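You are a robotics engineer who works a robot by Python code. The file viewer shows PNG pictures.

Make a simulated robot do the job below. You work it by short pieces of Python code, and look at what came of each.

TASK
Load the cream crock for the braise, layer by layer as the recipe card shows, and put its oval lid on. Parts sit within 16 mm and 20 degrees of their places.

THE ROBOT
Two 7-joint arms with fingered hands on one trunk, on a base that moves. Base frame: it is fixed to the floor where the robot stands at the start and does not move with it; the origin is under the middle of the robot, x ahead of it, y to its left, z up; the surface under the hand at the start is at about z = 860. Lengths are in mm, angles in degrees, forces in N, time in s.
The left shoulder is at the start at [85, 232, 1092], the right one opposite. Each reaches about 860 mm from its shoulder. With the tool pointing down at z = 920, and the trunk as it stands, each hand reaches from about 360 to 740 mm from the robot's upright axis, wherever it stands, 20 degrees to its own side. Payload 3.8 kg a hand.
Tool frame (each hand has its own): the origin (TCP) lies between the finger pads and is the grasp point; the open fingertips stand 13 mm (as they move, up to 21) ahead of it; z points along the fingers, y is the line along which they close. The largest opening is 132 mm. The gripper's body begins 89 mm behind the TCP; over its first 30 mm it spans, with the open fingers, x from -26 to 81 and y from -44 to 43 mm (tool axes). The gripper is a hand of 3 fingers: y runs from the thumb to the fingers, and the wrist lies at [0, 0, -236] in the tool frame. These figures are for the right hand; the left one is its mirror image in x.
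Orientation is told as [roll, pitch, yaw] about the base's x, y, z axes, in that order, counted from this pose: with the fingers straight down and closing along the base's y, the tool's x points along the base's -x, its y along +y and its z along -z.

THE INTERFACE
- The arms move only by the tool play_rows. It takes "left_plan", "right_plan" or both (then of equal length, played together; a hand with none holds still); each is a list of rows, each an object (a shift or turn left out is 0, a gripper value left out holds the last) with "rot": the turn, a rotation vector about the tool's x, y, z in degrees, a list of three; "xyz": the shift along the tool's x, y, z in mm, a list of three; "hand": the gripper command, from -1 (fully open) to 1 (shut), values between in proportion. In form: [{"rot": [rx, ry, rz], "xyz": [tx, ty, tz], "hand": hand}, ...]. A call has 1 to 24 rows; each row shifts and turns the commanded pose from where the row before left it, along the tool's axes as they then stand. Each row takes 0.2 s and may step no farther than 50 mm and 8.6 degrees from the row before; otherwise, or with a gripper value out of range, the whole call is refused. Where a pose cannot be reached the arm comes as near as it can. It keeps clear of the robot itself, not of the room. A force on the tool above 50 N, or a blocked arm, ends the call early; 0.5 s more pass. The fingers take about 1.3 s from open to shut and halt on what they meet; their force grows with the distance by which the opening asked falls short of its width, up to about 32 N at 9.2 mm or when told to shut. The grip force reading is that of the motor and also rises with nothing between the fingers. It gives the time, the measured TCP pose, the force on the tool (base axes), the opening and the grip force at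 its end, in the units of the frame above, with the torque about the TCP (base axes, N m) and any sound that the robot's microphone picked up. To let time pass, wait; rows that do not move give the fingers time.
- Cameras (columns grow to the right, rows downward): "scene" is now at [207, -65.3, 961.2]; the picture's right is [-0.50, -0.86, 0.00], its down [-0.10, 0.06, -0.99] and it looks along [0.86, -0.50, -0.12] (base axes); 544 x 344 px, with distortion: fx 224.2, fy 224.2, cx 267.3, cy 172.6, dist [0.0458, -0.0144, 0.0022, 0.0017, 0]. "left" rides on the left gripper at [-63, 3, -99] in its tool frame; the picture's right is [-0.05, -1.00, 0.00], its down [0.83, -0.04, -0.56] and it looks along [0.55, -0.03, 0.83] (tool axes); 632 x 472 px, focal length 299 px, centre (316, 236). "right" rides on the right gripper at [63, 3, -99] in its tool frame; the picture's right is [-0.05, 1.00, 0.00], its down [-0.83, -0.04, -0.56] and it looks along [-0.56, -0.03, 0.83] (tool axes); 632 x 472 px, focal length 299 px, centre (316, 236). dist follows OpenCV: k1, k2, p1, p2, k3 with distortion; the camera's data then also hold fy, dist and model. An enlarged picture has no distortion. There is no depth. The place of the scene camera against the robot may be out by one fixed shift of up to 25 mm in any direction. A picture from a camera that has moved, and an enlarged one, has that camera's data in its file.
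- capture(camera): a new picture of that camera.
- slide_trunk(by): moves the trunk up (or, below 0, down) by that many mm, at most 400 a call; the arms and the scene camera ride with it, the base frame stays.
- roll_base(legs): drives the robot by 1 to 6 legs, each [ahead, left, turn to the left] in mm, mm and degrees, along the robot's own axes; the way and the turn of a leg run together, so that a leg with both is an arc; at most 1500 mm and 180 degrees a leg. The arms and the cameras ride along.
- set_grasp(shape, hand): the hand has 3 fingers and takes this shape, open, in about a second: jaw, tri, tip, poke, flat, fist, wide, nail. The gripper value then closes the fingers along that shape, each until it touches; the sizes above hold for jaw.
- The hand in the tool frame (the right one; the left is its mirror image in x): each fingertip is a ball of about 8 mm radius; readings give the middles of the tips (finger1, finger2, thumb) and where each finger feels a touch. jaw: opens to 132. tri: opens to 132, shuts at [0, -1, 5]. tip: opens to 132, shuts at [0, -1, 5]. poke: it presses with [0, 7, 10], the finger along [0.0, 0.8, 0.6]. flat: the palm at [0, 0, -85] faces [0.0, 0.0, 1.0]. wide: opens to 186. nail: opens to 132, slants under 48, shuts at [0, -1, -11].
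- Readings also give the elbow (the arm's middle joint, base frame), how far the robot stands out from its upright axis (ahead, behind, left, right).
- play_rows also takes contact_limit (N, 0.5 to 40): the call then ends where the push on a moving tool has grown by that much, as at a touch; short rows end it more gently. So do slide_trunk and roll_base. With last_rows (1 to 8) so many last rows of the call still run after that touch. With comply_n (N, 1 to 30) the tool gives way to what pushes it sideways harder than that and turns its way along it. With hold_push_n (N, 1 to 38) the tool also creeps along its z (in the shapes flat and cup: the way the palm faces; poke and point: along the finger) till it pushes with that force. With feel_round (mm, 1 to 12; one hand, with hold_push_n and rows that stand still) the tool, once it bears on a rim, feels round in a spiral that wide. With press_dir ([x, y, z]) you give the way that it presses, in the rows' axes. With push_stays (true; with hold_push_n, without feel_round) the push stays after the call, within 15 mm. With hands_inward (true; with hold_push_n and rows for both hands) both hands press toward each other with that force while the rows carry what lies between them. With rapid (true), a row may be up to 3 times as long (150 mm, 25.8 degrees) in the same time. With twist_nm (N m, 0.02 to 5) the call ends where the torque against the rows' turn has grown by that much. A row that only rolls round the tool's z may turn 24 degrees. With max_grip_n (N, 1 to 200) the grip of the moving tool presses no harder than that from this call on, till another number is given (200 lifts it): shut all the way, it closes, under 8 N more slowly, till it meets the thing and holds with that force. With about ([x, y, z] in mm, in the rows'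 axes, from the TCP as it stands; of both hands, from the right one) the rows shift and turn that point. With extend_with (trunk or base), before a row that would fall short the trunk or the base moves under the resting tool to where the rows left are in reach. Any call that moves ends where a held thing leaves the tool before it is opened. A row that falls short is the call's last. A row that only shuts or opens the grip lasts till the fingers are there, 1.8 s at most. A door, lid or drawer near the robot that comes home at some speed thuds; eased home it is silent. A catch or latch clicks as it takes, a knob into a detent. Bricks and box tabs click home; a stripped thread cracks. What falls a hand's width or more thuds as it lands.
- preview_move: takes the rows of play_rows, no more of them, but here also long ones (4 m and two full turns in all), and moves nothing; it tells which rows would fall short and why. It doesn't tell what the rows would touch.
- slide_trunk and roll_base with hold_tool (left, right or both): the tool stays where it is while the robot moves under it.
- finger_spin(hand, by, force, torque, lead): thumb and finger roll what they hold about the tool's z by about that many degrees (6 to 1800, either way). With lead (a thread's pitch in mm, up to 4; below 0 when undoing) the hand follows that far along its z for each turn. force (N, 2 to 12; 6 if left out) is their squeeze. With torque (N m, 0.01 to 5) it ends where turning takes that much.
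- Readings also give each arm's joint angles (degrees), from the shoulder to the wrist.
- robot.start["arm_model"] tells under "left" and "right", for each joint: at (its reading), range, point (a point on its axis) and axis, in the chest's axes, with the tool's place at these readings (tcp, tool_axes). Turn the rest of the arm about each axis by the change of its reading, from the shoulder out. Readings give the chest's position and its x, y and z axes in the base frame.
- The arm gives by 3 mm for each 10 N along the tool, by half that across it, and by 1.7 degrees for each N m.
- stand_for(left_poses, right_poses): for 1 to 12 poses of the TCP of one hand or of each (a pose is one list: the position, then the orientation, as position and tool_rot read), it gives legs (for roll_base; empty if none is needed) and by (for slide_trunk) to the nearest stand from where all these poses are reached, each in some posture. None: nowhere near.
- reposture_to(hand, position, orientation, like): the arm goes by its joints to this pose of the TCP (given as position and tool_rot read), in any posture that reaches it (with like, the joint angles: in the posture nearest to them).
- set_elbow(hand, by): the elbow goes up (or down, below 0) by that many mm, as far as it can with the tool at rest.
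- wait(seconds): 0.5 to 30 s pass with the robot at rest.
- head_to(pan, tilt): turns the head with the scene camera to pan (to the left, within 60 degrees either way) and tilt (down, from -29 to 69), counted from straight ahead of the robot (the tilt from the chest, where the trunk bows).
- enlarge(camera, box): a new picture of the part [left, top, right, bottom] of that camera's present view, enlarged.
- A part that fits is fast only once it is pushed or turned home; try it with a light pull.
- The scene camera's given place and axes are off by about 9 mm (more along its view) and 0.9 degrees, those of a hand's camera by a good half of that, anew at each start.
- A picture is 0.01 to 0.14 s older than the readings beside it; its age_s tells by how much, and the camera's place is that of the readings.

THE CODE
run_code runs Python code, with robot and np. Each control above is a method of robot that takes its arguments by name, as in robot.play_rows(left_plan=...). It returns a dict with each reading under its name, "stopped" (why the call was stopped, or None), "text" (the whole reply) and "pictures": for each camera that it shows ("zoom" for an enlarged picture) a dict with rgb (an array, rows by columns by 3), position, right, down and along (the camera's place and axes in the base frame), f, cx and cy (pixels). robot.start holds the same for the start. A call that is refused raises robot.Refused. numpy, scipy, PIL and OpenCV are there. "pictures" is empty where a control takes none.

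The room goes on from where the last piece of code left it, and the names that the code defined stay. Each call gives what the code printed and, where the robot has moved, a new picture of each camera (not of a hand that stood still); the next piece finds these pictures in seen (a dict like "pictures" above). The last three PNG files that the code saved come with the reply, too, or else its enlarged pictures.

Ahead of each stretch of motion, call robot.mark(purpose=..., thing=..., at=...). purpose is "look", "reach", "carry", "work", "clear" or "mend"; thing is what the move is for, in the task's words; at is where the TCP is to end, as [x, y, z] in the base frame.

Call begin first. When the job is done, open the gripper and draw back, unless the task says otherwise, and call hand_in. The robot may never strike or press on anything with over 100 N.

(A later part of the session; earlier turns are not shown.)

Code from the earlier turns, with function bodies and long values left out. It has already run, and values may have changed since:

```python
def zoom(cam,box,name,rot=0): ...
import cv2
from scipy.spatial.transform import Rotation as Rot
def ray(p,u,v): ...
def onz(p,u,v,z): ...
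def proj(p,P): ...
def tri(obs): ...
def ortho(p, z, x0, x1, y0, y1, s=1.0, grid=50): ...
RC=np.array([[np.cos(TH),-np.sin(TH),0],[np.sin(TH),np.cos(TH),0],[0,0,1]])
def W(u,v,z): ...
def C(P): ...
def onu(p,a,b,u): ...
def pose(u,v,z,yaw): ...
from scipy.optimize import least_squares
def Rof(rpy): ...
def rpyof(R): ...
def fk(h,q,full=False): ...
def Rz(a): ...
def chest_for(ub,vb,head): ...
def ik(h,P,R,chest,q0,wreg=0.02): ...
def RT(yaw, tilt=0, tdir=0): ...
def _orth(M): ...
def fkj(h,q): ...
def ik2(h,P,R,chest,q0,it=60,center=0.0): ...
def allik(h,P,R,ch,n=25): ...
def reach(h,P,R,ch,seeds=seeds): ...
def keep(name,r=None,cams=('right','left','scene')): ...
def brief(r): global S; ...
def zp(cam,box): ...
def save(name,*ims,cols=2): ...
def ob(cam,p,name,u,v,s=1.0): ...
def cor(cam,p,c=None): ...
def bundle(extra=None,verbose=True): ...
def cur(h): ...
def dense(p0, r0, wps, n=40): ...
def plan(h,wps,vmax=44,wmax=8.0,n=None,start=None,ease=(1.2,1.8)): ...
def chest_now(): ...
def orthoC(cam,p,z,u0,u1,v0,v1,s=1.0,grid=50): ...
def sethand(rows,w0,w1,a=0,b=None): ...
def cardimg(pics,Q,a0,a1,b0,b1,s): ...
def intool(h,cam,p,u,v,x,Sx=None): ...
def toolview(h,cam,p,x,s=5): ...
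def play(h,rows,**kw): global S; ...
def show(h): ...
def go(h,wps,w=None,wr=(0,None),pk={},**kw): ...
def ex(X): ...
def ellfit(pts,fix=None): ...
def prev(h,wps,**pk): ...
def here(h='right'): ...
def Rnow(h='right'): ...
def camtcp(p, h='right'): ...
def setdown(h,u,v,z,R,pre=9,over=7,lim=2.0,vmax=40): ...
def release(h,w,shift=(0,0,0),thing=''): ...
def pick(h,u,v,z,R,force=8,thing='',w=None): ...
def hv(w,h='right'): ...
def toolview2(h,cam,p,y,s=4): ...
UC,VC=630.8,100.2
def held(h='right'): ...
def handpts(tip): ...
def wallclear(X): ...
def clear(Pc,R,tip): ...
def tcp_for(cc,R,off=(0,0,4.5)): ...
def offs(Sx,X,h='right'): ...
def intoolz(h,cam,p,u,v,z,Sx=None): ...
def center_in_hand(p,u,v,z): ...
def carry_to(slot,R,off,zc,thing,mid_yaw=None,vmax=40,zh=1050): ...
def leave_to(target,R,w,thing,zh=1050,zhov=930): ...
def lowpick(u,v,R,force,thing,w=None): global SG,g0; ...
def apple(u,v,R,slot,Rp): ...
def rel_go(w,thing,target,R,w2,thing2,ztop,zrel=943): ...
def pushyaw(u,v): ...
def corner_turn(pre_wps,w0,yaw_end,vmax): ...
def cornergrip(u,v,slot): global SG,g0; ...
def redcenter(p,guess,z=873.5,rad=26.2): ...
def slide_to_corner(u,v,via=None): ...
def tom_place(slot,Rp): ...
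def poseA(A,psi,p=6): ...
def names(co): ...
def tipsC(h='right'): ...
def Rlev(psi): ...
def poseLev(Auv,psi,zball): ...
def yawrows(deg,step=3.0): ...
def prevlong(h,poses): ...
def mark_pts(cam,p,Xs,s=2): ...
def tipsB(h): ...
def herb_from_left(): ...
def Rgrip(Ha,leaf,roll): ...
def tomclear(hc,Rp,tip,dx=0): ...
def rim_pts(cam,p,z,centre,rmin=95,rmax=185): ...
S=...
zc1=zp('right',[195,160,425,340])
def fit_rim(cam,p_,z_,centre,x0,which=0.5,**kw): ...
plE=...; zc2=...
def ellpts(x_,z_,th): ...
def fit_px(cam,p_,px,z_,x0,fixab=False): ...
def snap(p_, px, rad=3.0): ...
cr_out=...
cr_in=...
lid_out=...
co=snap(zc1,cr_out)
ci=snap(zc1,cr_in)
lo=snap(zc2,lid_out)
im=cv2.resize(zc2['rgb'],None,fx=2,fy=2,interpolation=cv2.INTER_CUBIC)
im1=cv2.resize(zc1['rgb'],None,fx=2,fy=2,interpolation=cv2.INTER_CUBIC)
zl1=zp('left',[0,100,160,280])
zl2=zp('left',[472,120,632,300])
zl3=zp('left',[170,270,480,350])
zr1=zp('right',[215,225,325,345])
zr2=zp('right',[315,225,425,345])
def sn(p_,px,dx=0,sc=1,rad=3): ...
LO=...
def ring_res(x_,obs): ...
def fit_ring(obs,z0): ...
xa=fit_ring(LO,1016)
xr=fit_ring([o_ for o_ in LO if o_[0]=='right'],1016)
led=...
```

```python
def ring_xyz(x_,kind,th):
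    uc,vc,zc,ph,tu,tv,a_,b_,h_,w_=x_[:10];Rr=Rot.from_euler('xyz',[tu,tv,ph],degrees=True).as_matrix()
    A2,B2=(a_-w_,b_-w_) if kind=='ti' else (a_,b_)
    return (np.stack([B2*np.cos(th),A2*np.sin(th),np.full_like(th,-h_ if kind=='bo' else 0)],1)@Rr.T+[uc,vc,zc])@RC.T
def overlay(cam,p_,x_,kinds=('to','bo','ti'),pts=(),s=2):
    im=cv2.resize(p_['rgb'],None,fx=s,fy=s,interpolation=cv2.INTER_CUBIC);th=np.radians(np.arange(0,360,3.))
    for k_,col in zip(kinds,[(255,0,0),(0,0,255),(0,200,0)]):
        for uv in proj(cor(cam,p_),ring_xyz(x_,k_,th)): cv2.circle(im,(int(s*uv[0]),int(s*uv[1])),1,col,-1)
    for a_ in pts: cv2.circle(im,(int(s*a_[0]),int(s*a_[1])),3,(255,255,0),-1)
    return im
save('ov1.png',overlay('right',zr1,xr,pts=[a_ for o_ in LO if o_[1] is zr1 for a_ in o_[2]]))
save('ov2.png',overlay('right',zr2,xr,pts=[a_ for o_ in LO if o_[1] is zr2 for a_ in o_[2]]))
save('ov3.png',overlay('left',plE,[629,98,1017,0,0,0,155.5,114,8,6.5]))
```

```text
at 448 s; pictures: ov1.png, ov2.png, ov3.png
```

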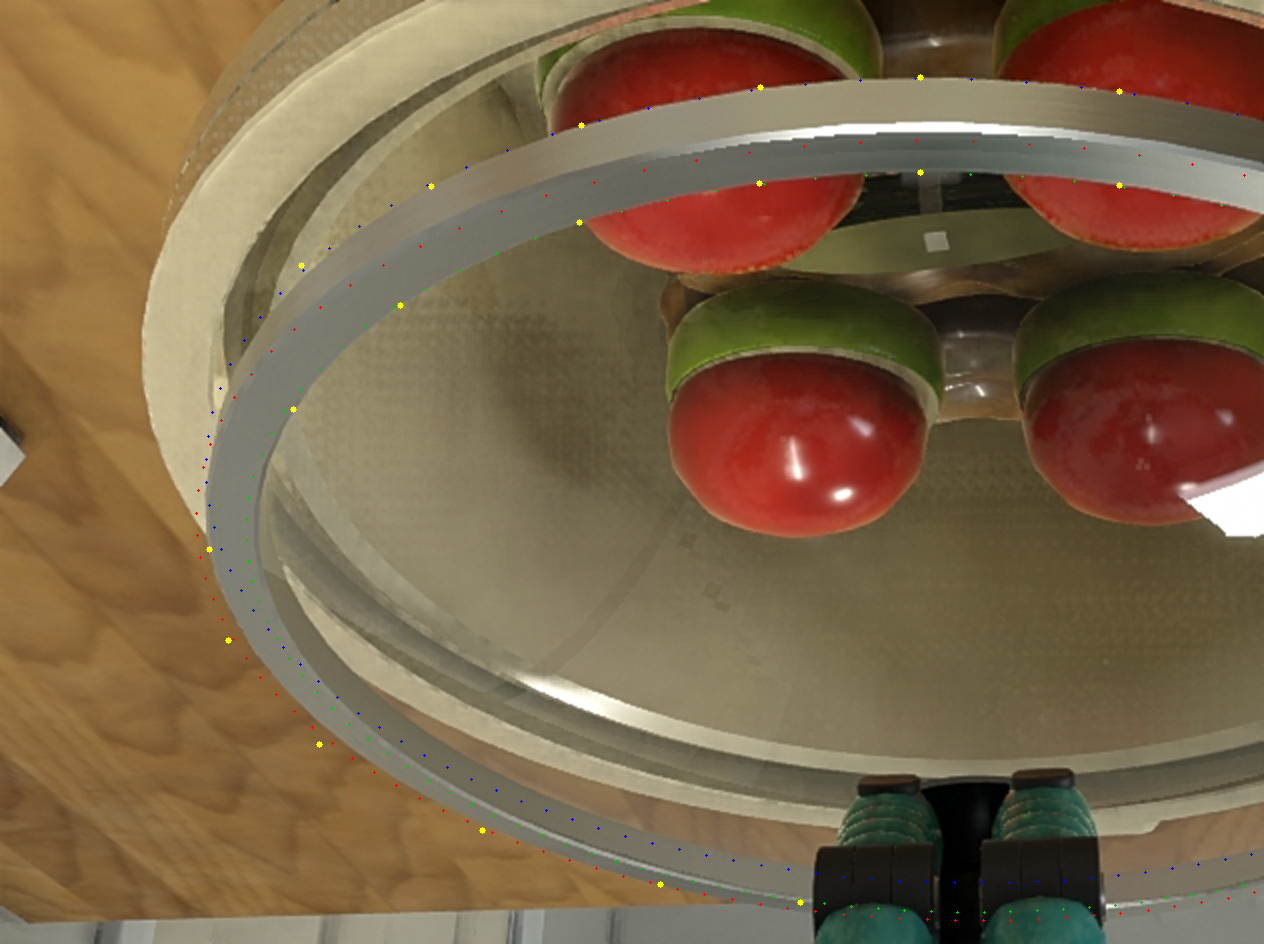

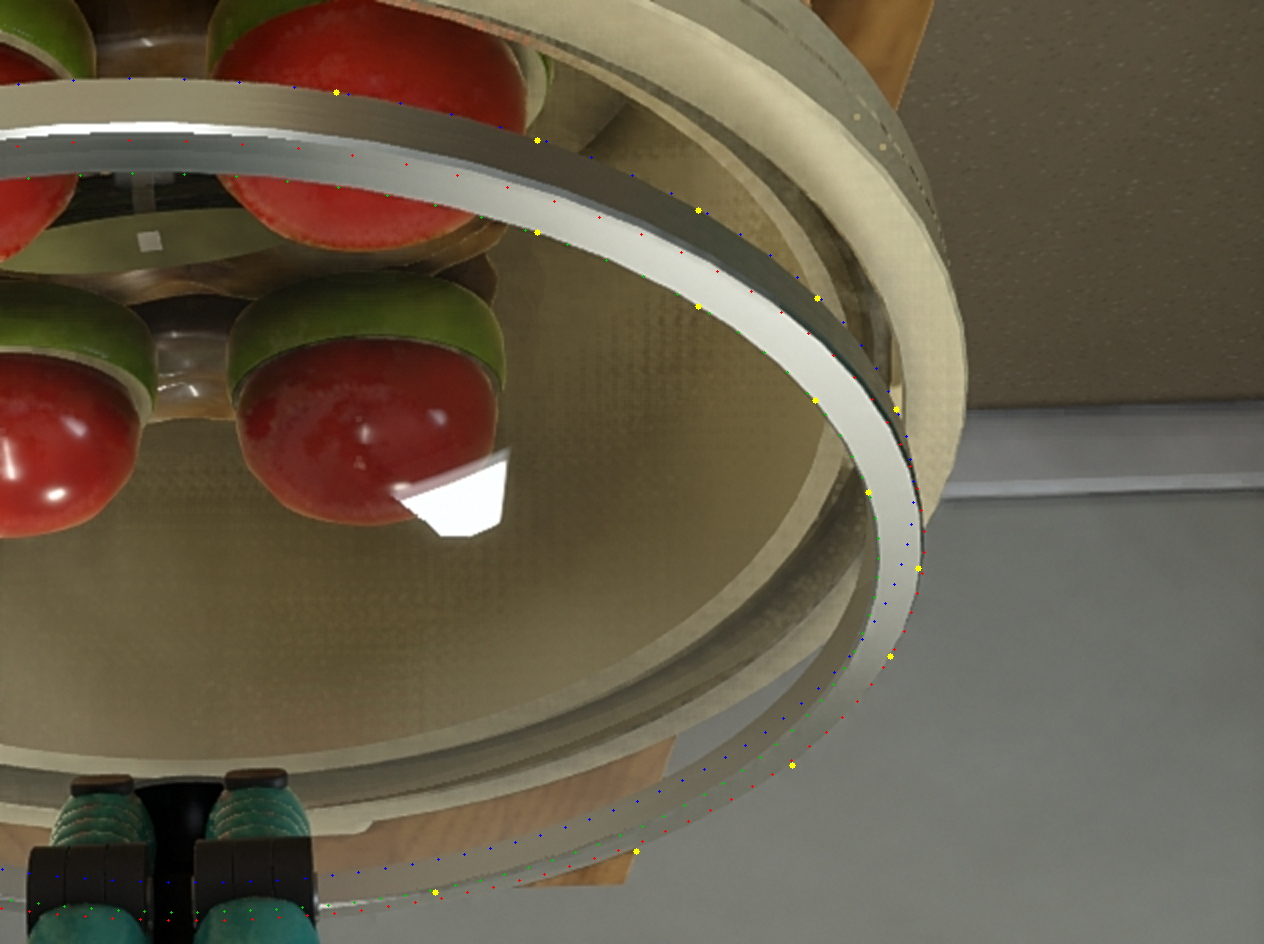

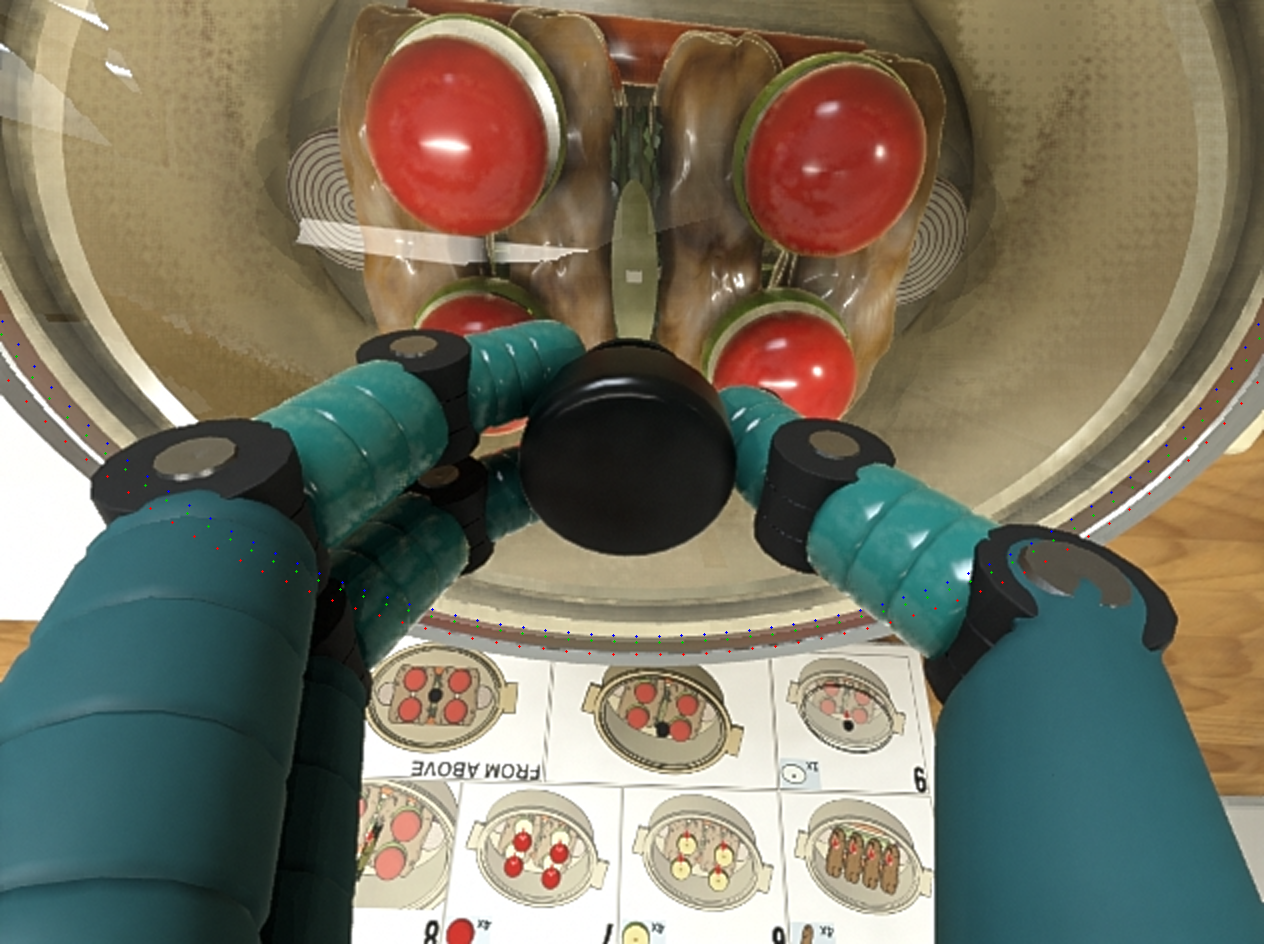

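```python
LO2=[o_ for o_ in LO if o_[0]=='left']+[
 ('right',zr1,sn(zr1,[(360,226),(431,186),(581,125),(760,87),(920,77),(1119,91)],0,2,2),'bo'),
 ('right',zr1,sn(zr1,[(207,510),(213,570),(243,640),(330,735),(484,820),(660,878),(800,902)],0,2,2),'to'),
 ('right',zr2,sn(zr2,[(336,92),(537,140),(698,210),(817,298)],0,2,2),'bo'),
 ('right',zr2,sn(zr2,[(923,540),(918,590),(890,654),(790,760),(636,845),(436,892)],0,2,2),'to')]+[o_ for o_ in LO if o_[3]=='ti']
OL=[o_ for o_ in LO2 if o_[0]=='left'];OR=[o_ for o_ in LO2 if o_[0]=='right']
def f_(x_):
    xl=x_[:10].copy();xl[:3]+=x_[10:13]
    return np.r_[ring_res(x_,OR)/0.4,ring_res(xl,OL)/0.4,(x_[6]-155)/2,(x_[7]-114)/2,(x_[8]-7)/2,(x_[9]-7)/2,x_[3:6]/4,x_[10]/2,x_[11]/1.5,(x_[12]-3)/2]
s_=least_squares(f_,[630,98,1016,0,0,0,155,114,7,7,0,0,3],loss='soft_l1');sd=np.sqrt(np.diag(np.linalg.inv(s_.jac.T@s_.jac)))
print('u v z yaw tu tv a b h w | left bias');print(s_.x.round(1).tolist(),'\n',sd.round(1).tolist());xa=s_.x;print(ring_res(xa,OR).round(1))
for nm,px in (('inner',[(72,30),(95,100),(140,180),(200,245),(255,288)]),):
    Pn=[C(onz(cor('left',zl1),a_,b_,988))[:2] for a_,b_ in sn(zl1,px)]+[C(onz(cor('left',zl2),a_,b_,988))[:2] for a_,b_ in sn(zl2,[(1163,20),(1140,110),(1095,195),(1030,265),(950,325)],632)]
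    Pn+=[C(onz(cor('left',plE),a_,b_,988))[:2] for a_,b_ in sn(plE,[(84,8),(68,100),(66,190)],0,2,2.5)+sn(plE,[(1172,10),(1197,100),(1200,180)],0,2,2.5)]
    print(ellfit(Pn))
```

```text
u v z yaw tu tv a b h w | left bias
[630.4, 99.2, 1014.9, 0.7, -0.1, 0.3, 156.8, 114.3, 8.2, 6.3, 1.0, 0.6, 5.3] 
 [0.5, 1.8, 0.7, 0.8, 0.2, 0.3, 1.6, 0.6, 0.5, 0.5, 1.8, 1.6, 1.4]
[ 0.  -0.   0.   0.2  0.1  0.1 -0.   0.   0.   0.3  0.7 -0.7 -0.4 -0.
 -0.2 -0.2 -0.2 -0.2 -0.  -0.1  0.4  1.  -0.8 -0.5 -0.2  0.   0.   0.1
  0.1  0.1 -0.   0.2  0.1]
(array([633.5, 100.1, 151.7, 108.4]), np.float64(-1.0), array([ 2. ,  2.9,  1.8, -0.2, -2.9, -2.3, -0.9,  0.8,  0.9,  0.2, -0.5,
       -1.7, -2.3,  2.1,  0.9, -0.8]))
at 448 s; pictures: none, as the robot has not moved
```

```python
RLs=Rot.from_rotvec([0,0,np.radians(-0.6)]).as_matrix()@Rnow('left');TGT=np.array([630.0,97.9])
go('left',[(W(*TGT,1043),RLs)],pk=dict(vmax=3.5,ease=(1,1.5)),contact_limit=3)
c_=here('left');print('off',(c_[:2]-TGT).round(1))
if not S['stopped']:
    rows,_,_=plan('left',[(W(*TGT,1040.5),RLs,1),(W(*TGT,1024),RLs)],vmax=2.0,ease=(0,0))
    play('left',rows,contact_limit=4);print(S['left_torque'],S.get('left_touch'))
zc3=zp('right',[190,170,440,380]);save('zc1.png',cv2.resize(zc3['rgb'],None,fx=2,fy=2,interpolation=cv2.INTER_CUBIC))
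```

```text
t 448.7 stop: None | C [ 631.2  100.2 1044.2] rpyC [  -0.2    0.3 -179.9] F [ 1.2 -0.6 -5.6] w 22.5 gf 24.1 q [158.0, 28.0, -101.0, 75.0, -46.0, 84.0, 161.0] {'left_touch': [[-9.7, 16.0, 2.0], [9.1, 14.3, 3.7], [-1.3, -18.1, 0.8]]}
off [1.2 2.3]
t 451.3 stop: stopped in row 10 (left hand): the force on the tool changed by as much as was asked; the commanded pose now lies on the row's line, as far along as the tool got | C [ 630.8   97.3 1028.6] rpyC [ -0.2   0.3 179.4] F [-1.  -0.5 -5.5] w 19.6 gf 23.8 q [157.0, 28.0, -102.0, 77.0, -46.0, 82.0, 161.0] {'left_touch': [[-8.8, 14.2, 0.9], [9.1, 13.8, 2.4], [-0.5, -17.8, -0.3]]}
[-0.05, -0.01, -0.04] [[-8.8, 14.2, 0.9], [9.1, 13.8, 2.4], [-0.5, -17.8, -0.3]]
at 451 s; pictures: scene, left, zc1.png
```

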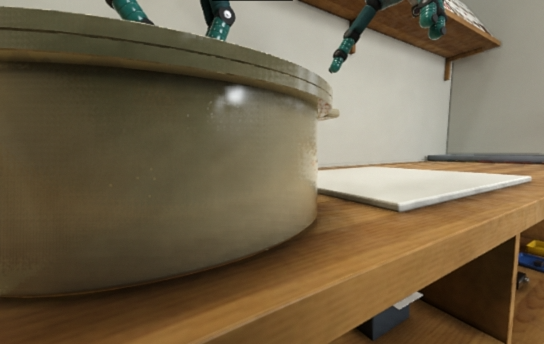

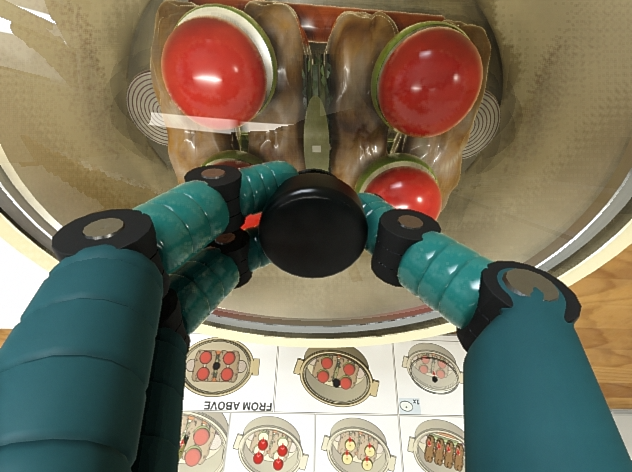

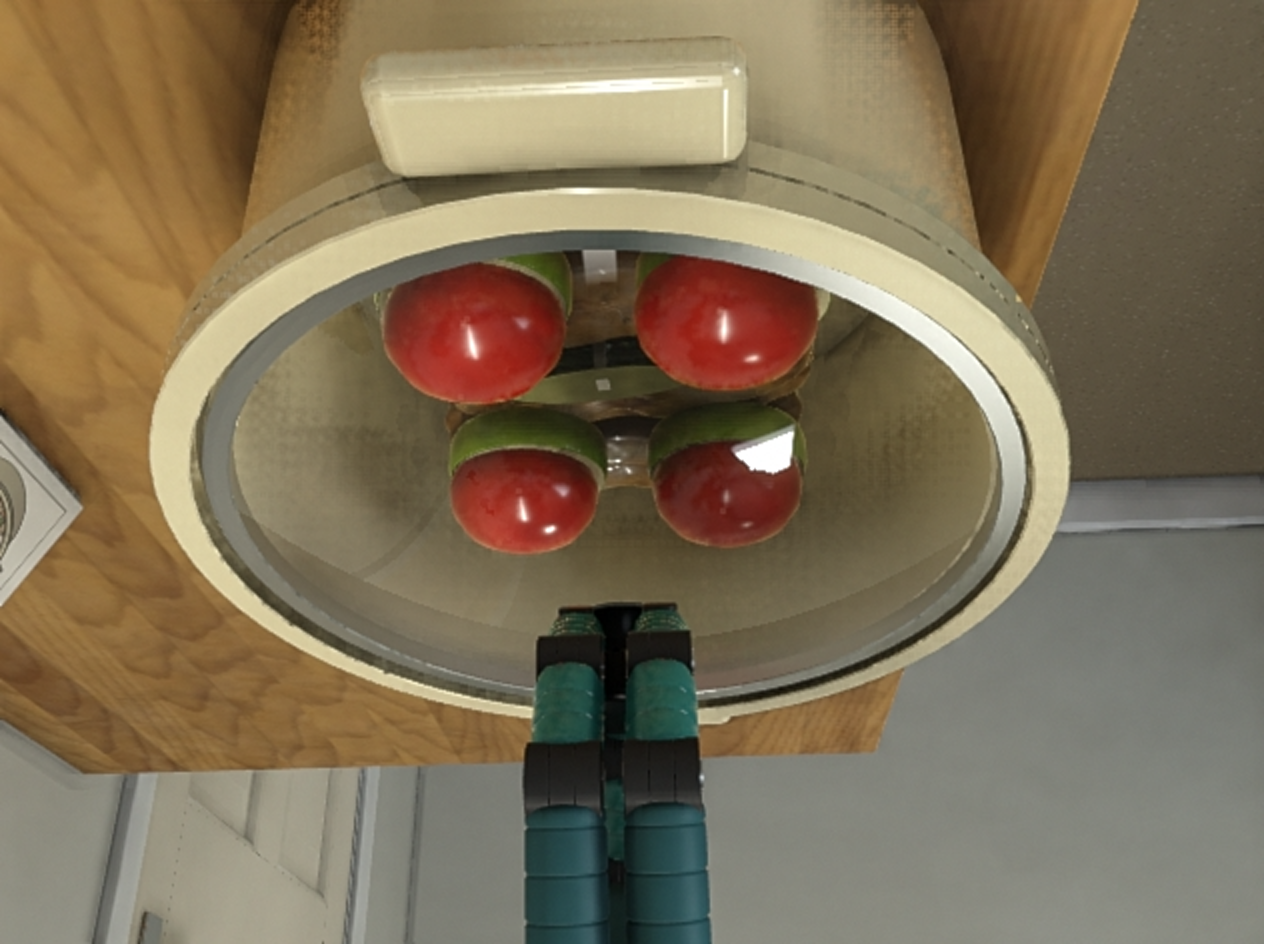

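```python
play('left',[{'xyz':[0,0,1.0]} for _ in range(5)],contact_limit=8);print(S['left_torque'],S.get('left_touch'))
c_=here('left');robot.mark(purpose='clear',thing='oval lid',at=list(W(c_[0],c_[1],1090)))
play('left',[{'hand':hv(45,'left'),'xyz':[0,0,-1.5]},{'hand':hv(64,'left')}]);print(S['left_fingertips'],S.get('left_touch'))
zc4=zp('right',[190,170,440,380]);save('zc1.png',cv2.resize(zc4['rgb'],None,fx=2,fy=2,interpolation=cv2.INTER_CUBIC))
```

```text
t 452.8 stop: stopped in row 5 (left hand): the force on the tool changed by as much as was asked; the commanded pose now lies on the row's line, as far along as the tool got | C [ 630.7   97.2 1028.5] rpyC [  0.    0.4 179.4] F [ 0.4  0.8 -5.4] w 18.7 gf 23.8 q [157.0, 28.0, -102.0, 77.0, -46.0, 82.0, 161.0] {'left_touch': [[-7.4, 12.5, 6.1], [8.5, 12.5, 7.6], [0.8, -17.3, -1.3]]}
[-0.2, 0.1, -0.01] [[-7.4, 12.5, 6.1], [8.5, 12.5, 7.6], [0.8, -17.3, -1.3]]
t 454.2 stop: None | C [ 630.8   97.1 1029.7] rpyC [-1.000e-01  4.000e-01  1.795e+02] F [ 0.7  0.7 -0.8] w 64.9 gf 0.0 q [157.0, 28.0, -102.0, 76.0, -46.0, 82.0, 161.0] {}
[[-12.0, 39.7, 4.6], [12.2, 39.8, 4.4], [0.1, -41.8, 3.4]] None
at 454 s; pictures: scene, left, zc1.png
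```

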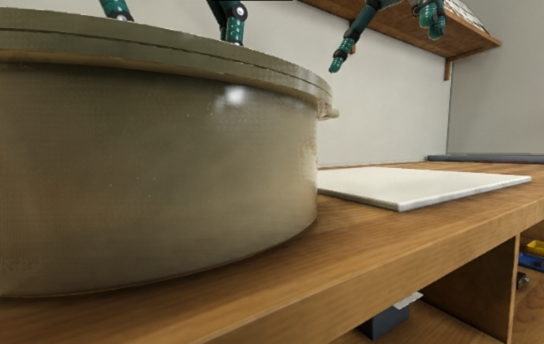

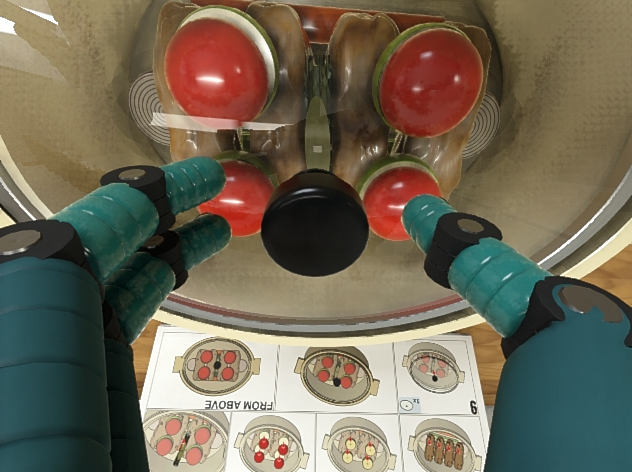

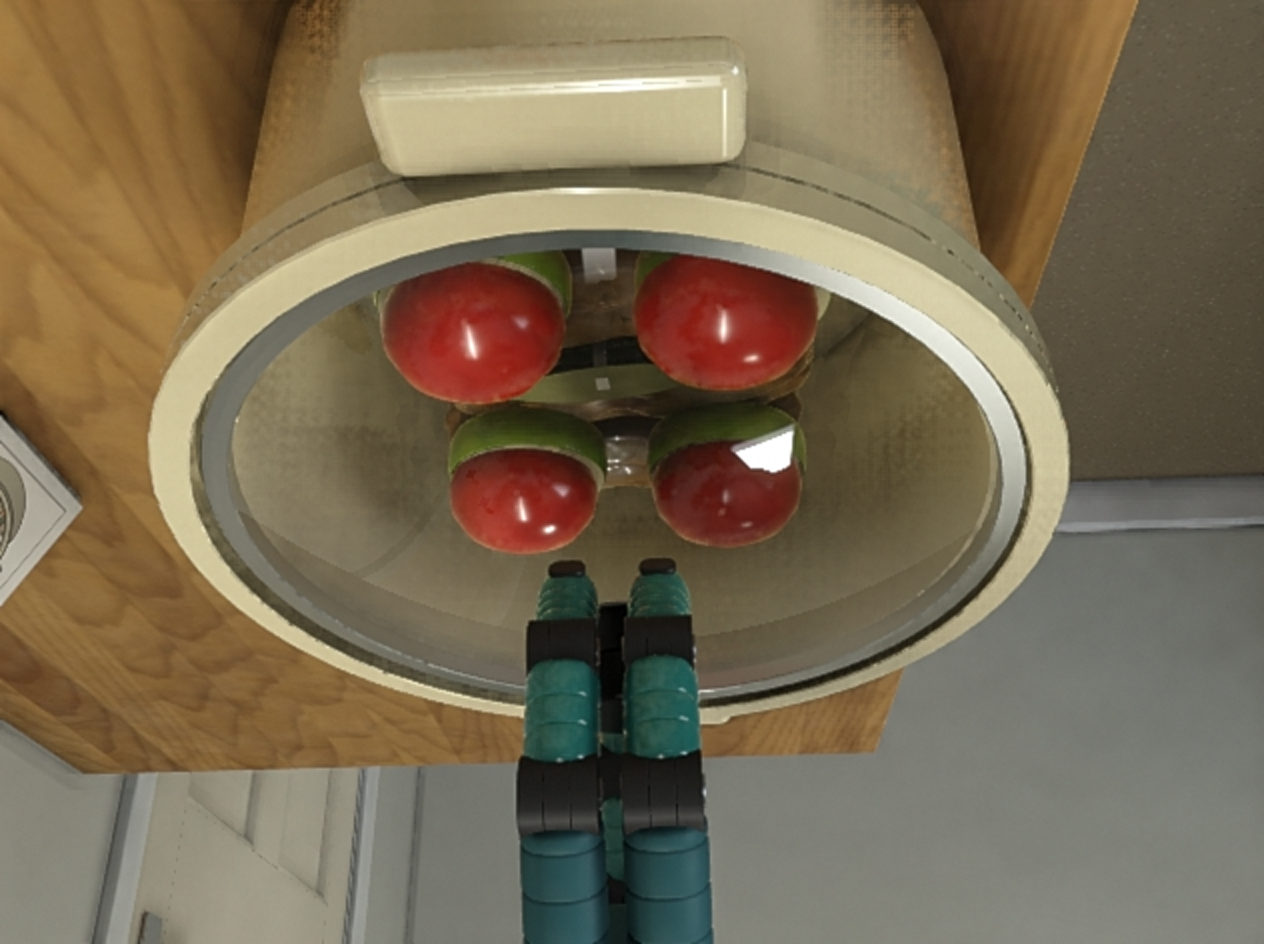

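```python
c_=here('left')
wL=[(W(c_[0],c_[1],c_[2]+70),Rnow('left'),25),(W(570,330,1160),RT(135,12,-60))]
rows,_,_=plan('left',wL,vmax=36,wmax=7,ease=(2,2.5))
for k_,r_ in enumerate(rows): r_['hand']=hv(64+(132-64)*float(np.clip((k_-1)/6,0,1)),'left')
if prev('left',wL,vmax=36,wmax=7,ease=(2,2.5)):
    robot.mark(purpose='clear',thing='oval lid',at=list(W(570,330,1160)))
    play('left',rows)
plF=robot.capture(camera='left')['pictures']['left']
zF=zp('right',[190,170,440,380]);save('zc1.png',cv2.resize(zF['rgb'],None,fx=2,fy=2,interpolation=cv2.INTER_CUBIC))
uv=proj(cor('left',plF),W(UC,VC,990));print(uv)
zG=zp('left',[max(0,uv[0]-160),max(0,uv[1]-120),min(632,uv[0]+160),min(472,uv[1]+120)]);save('zG.png',cv2.resize(zG['rgb'],None,fx=2,fy=2,interpolation=cv2.INTER_CUBIC))
```

```text
t 456.8 stop: None | C [ 569.5  329.6 1161. ] rpyC [  2.8  11.6 135. ] F [0.4 0.6 0.1] w 131.8 gf 0.0 q [155.0, 76.0, -77.0, 107.0, -49.0, 99.0, 117.0] {}
[224.52760658 238.26851212]
at 457 s; pictures: scene, left, zc1.png, zG.png
```

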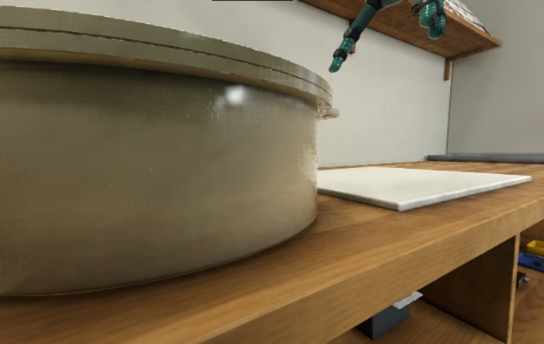

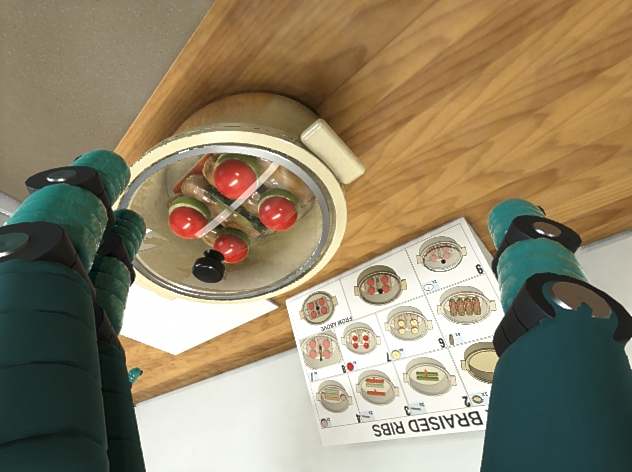

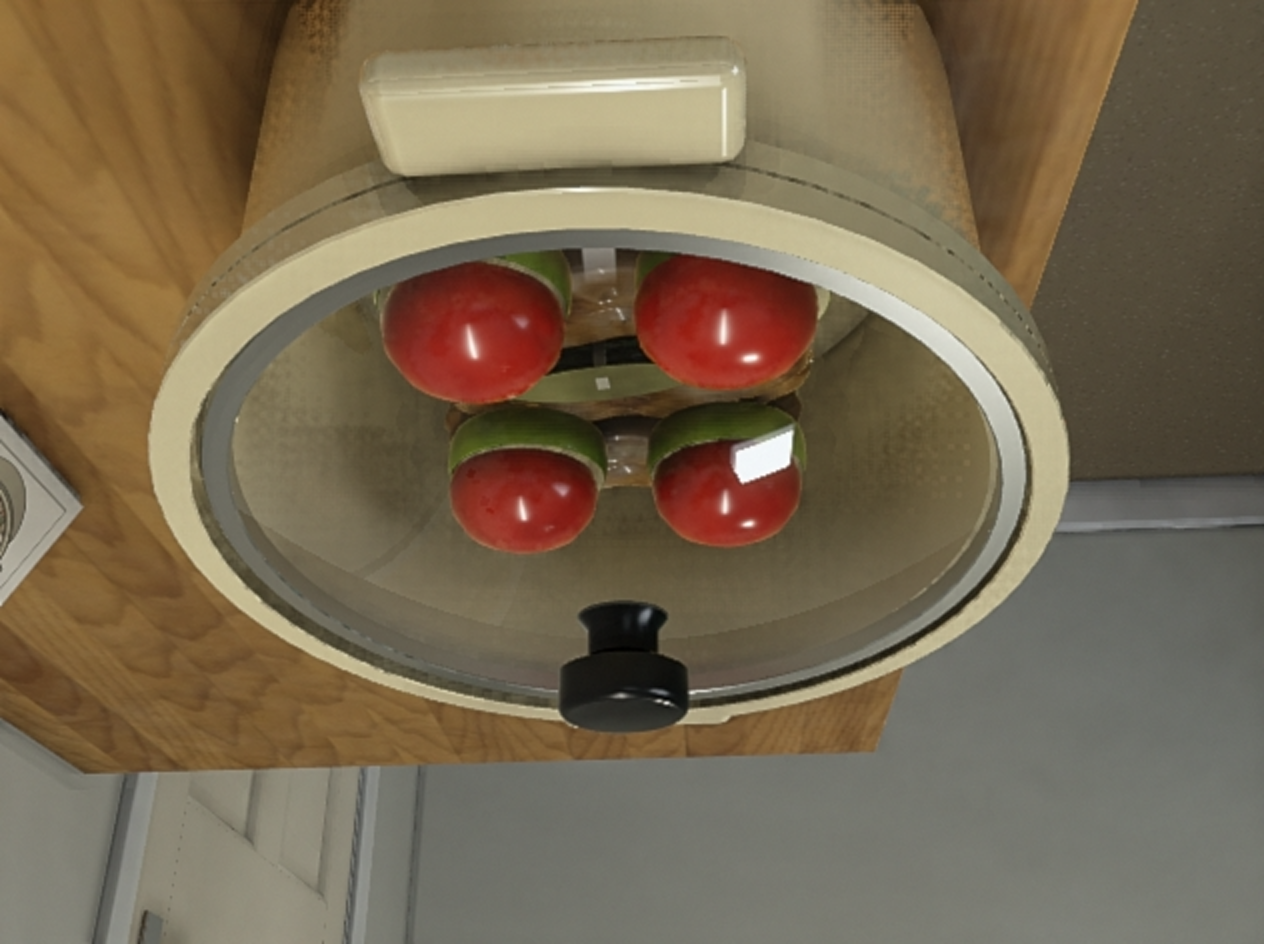

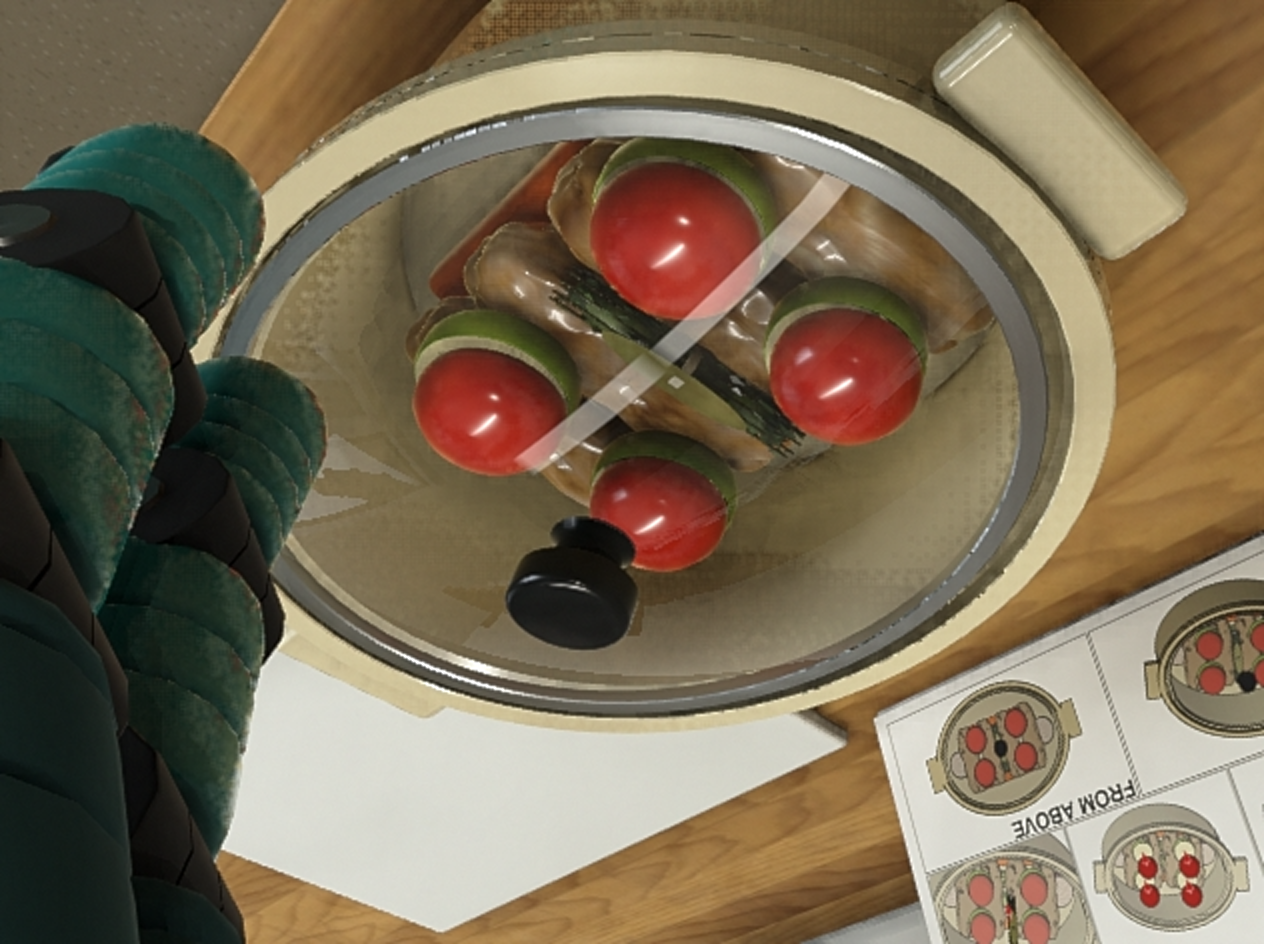

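```python
X,e_=tri([(cor('right',zF),624/2,708/2),(cor('left',zG),572/2,612/2)]);print('knob top',C(X).round(1),np.round(e_,1),'crock centre',UC,VC)
X,e_=tri([(cor('right',zF),602/2,384/2),(cor('left',zG),676/2,382/2)]);print('twine',C(X).round(1),np.round(e_,1))
print(S['left_gripper_width'],S['right_gripper_width'],here('left').round(),here('right').round())
```

```text
knob top [ 630.6   91.9 1041.4] [0.7 0.7] crock centre 630.8 100.2
twine [635.9  95.1 938.3] [0.4 0.4]
131.8 131.6 [ 569.  330. 1161.] [ 606. -177. 1085.]
at 457 s; pictures: none, as the robot has not moved
```

Request:
hand_in()

```text
Handed in.
```

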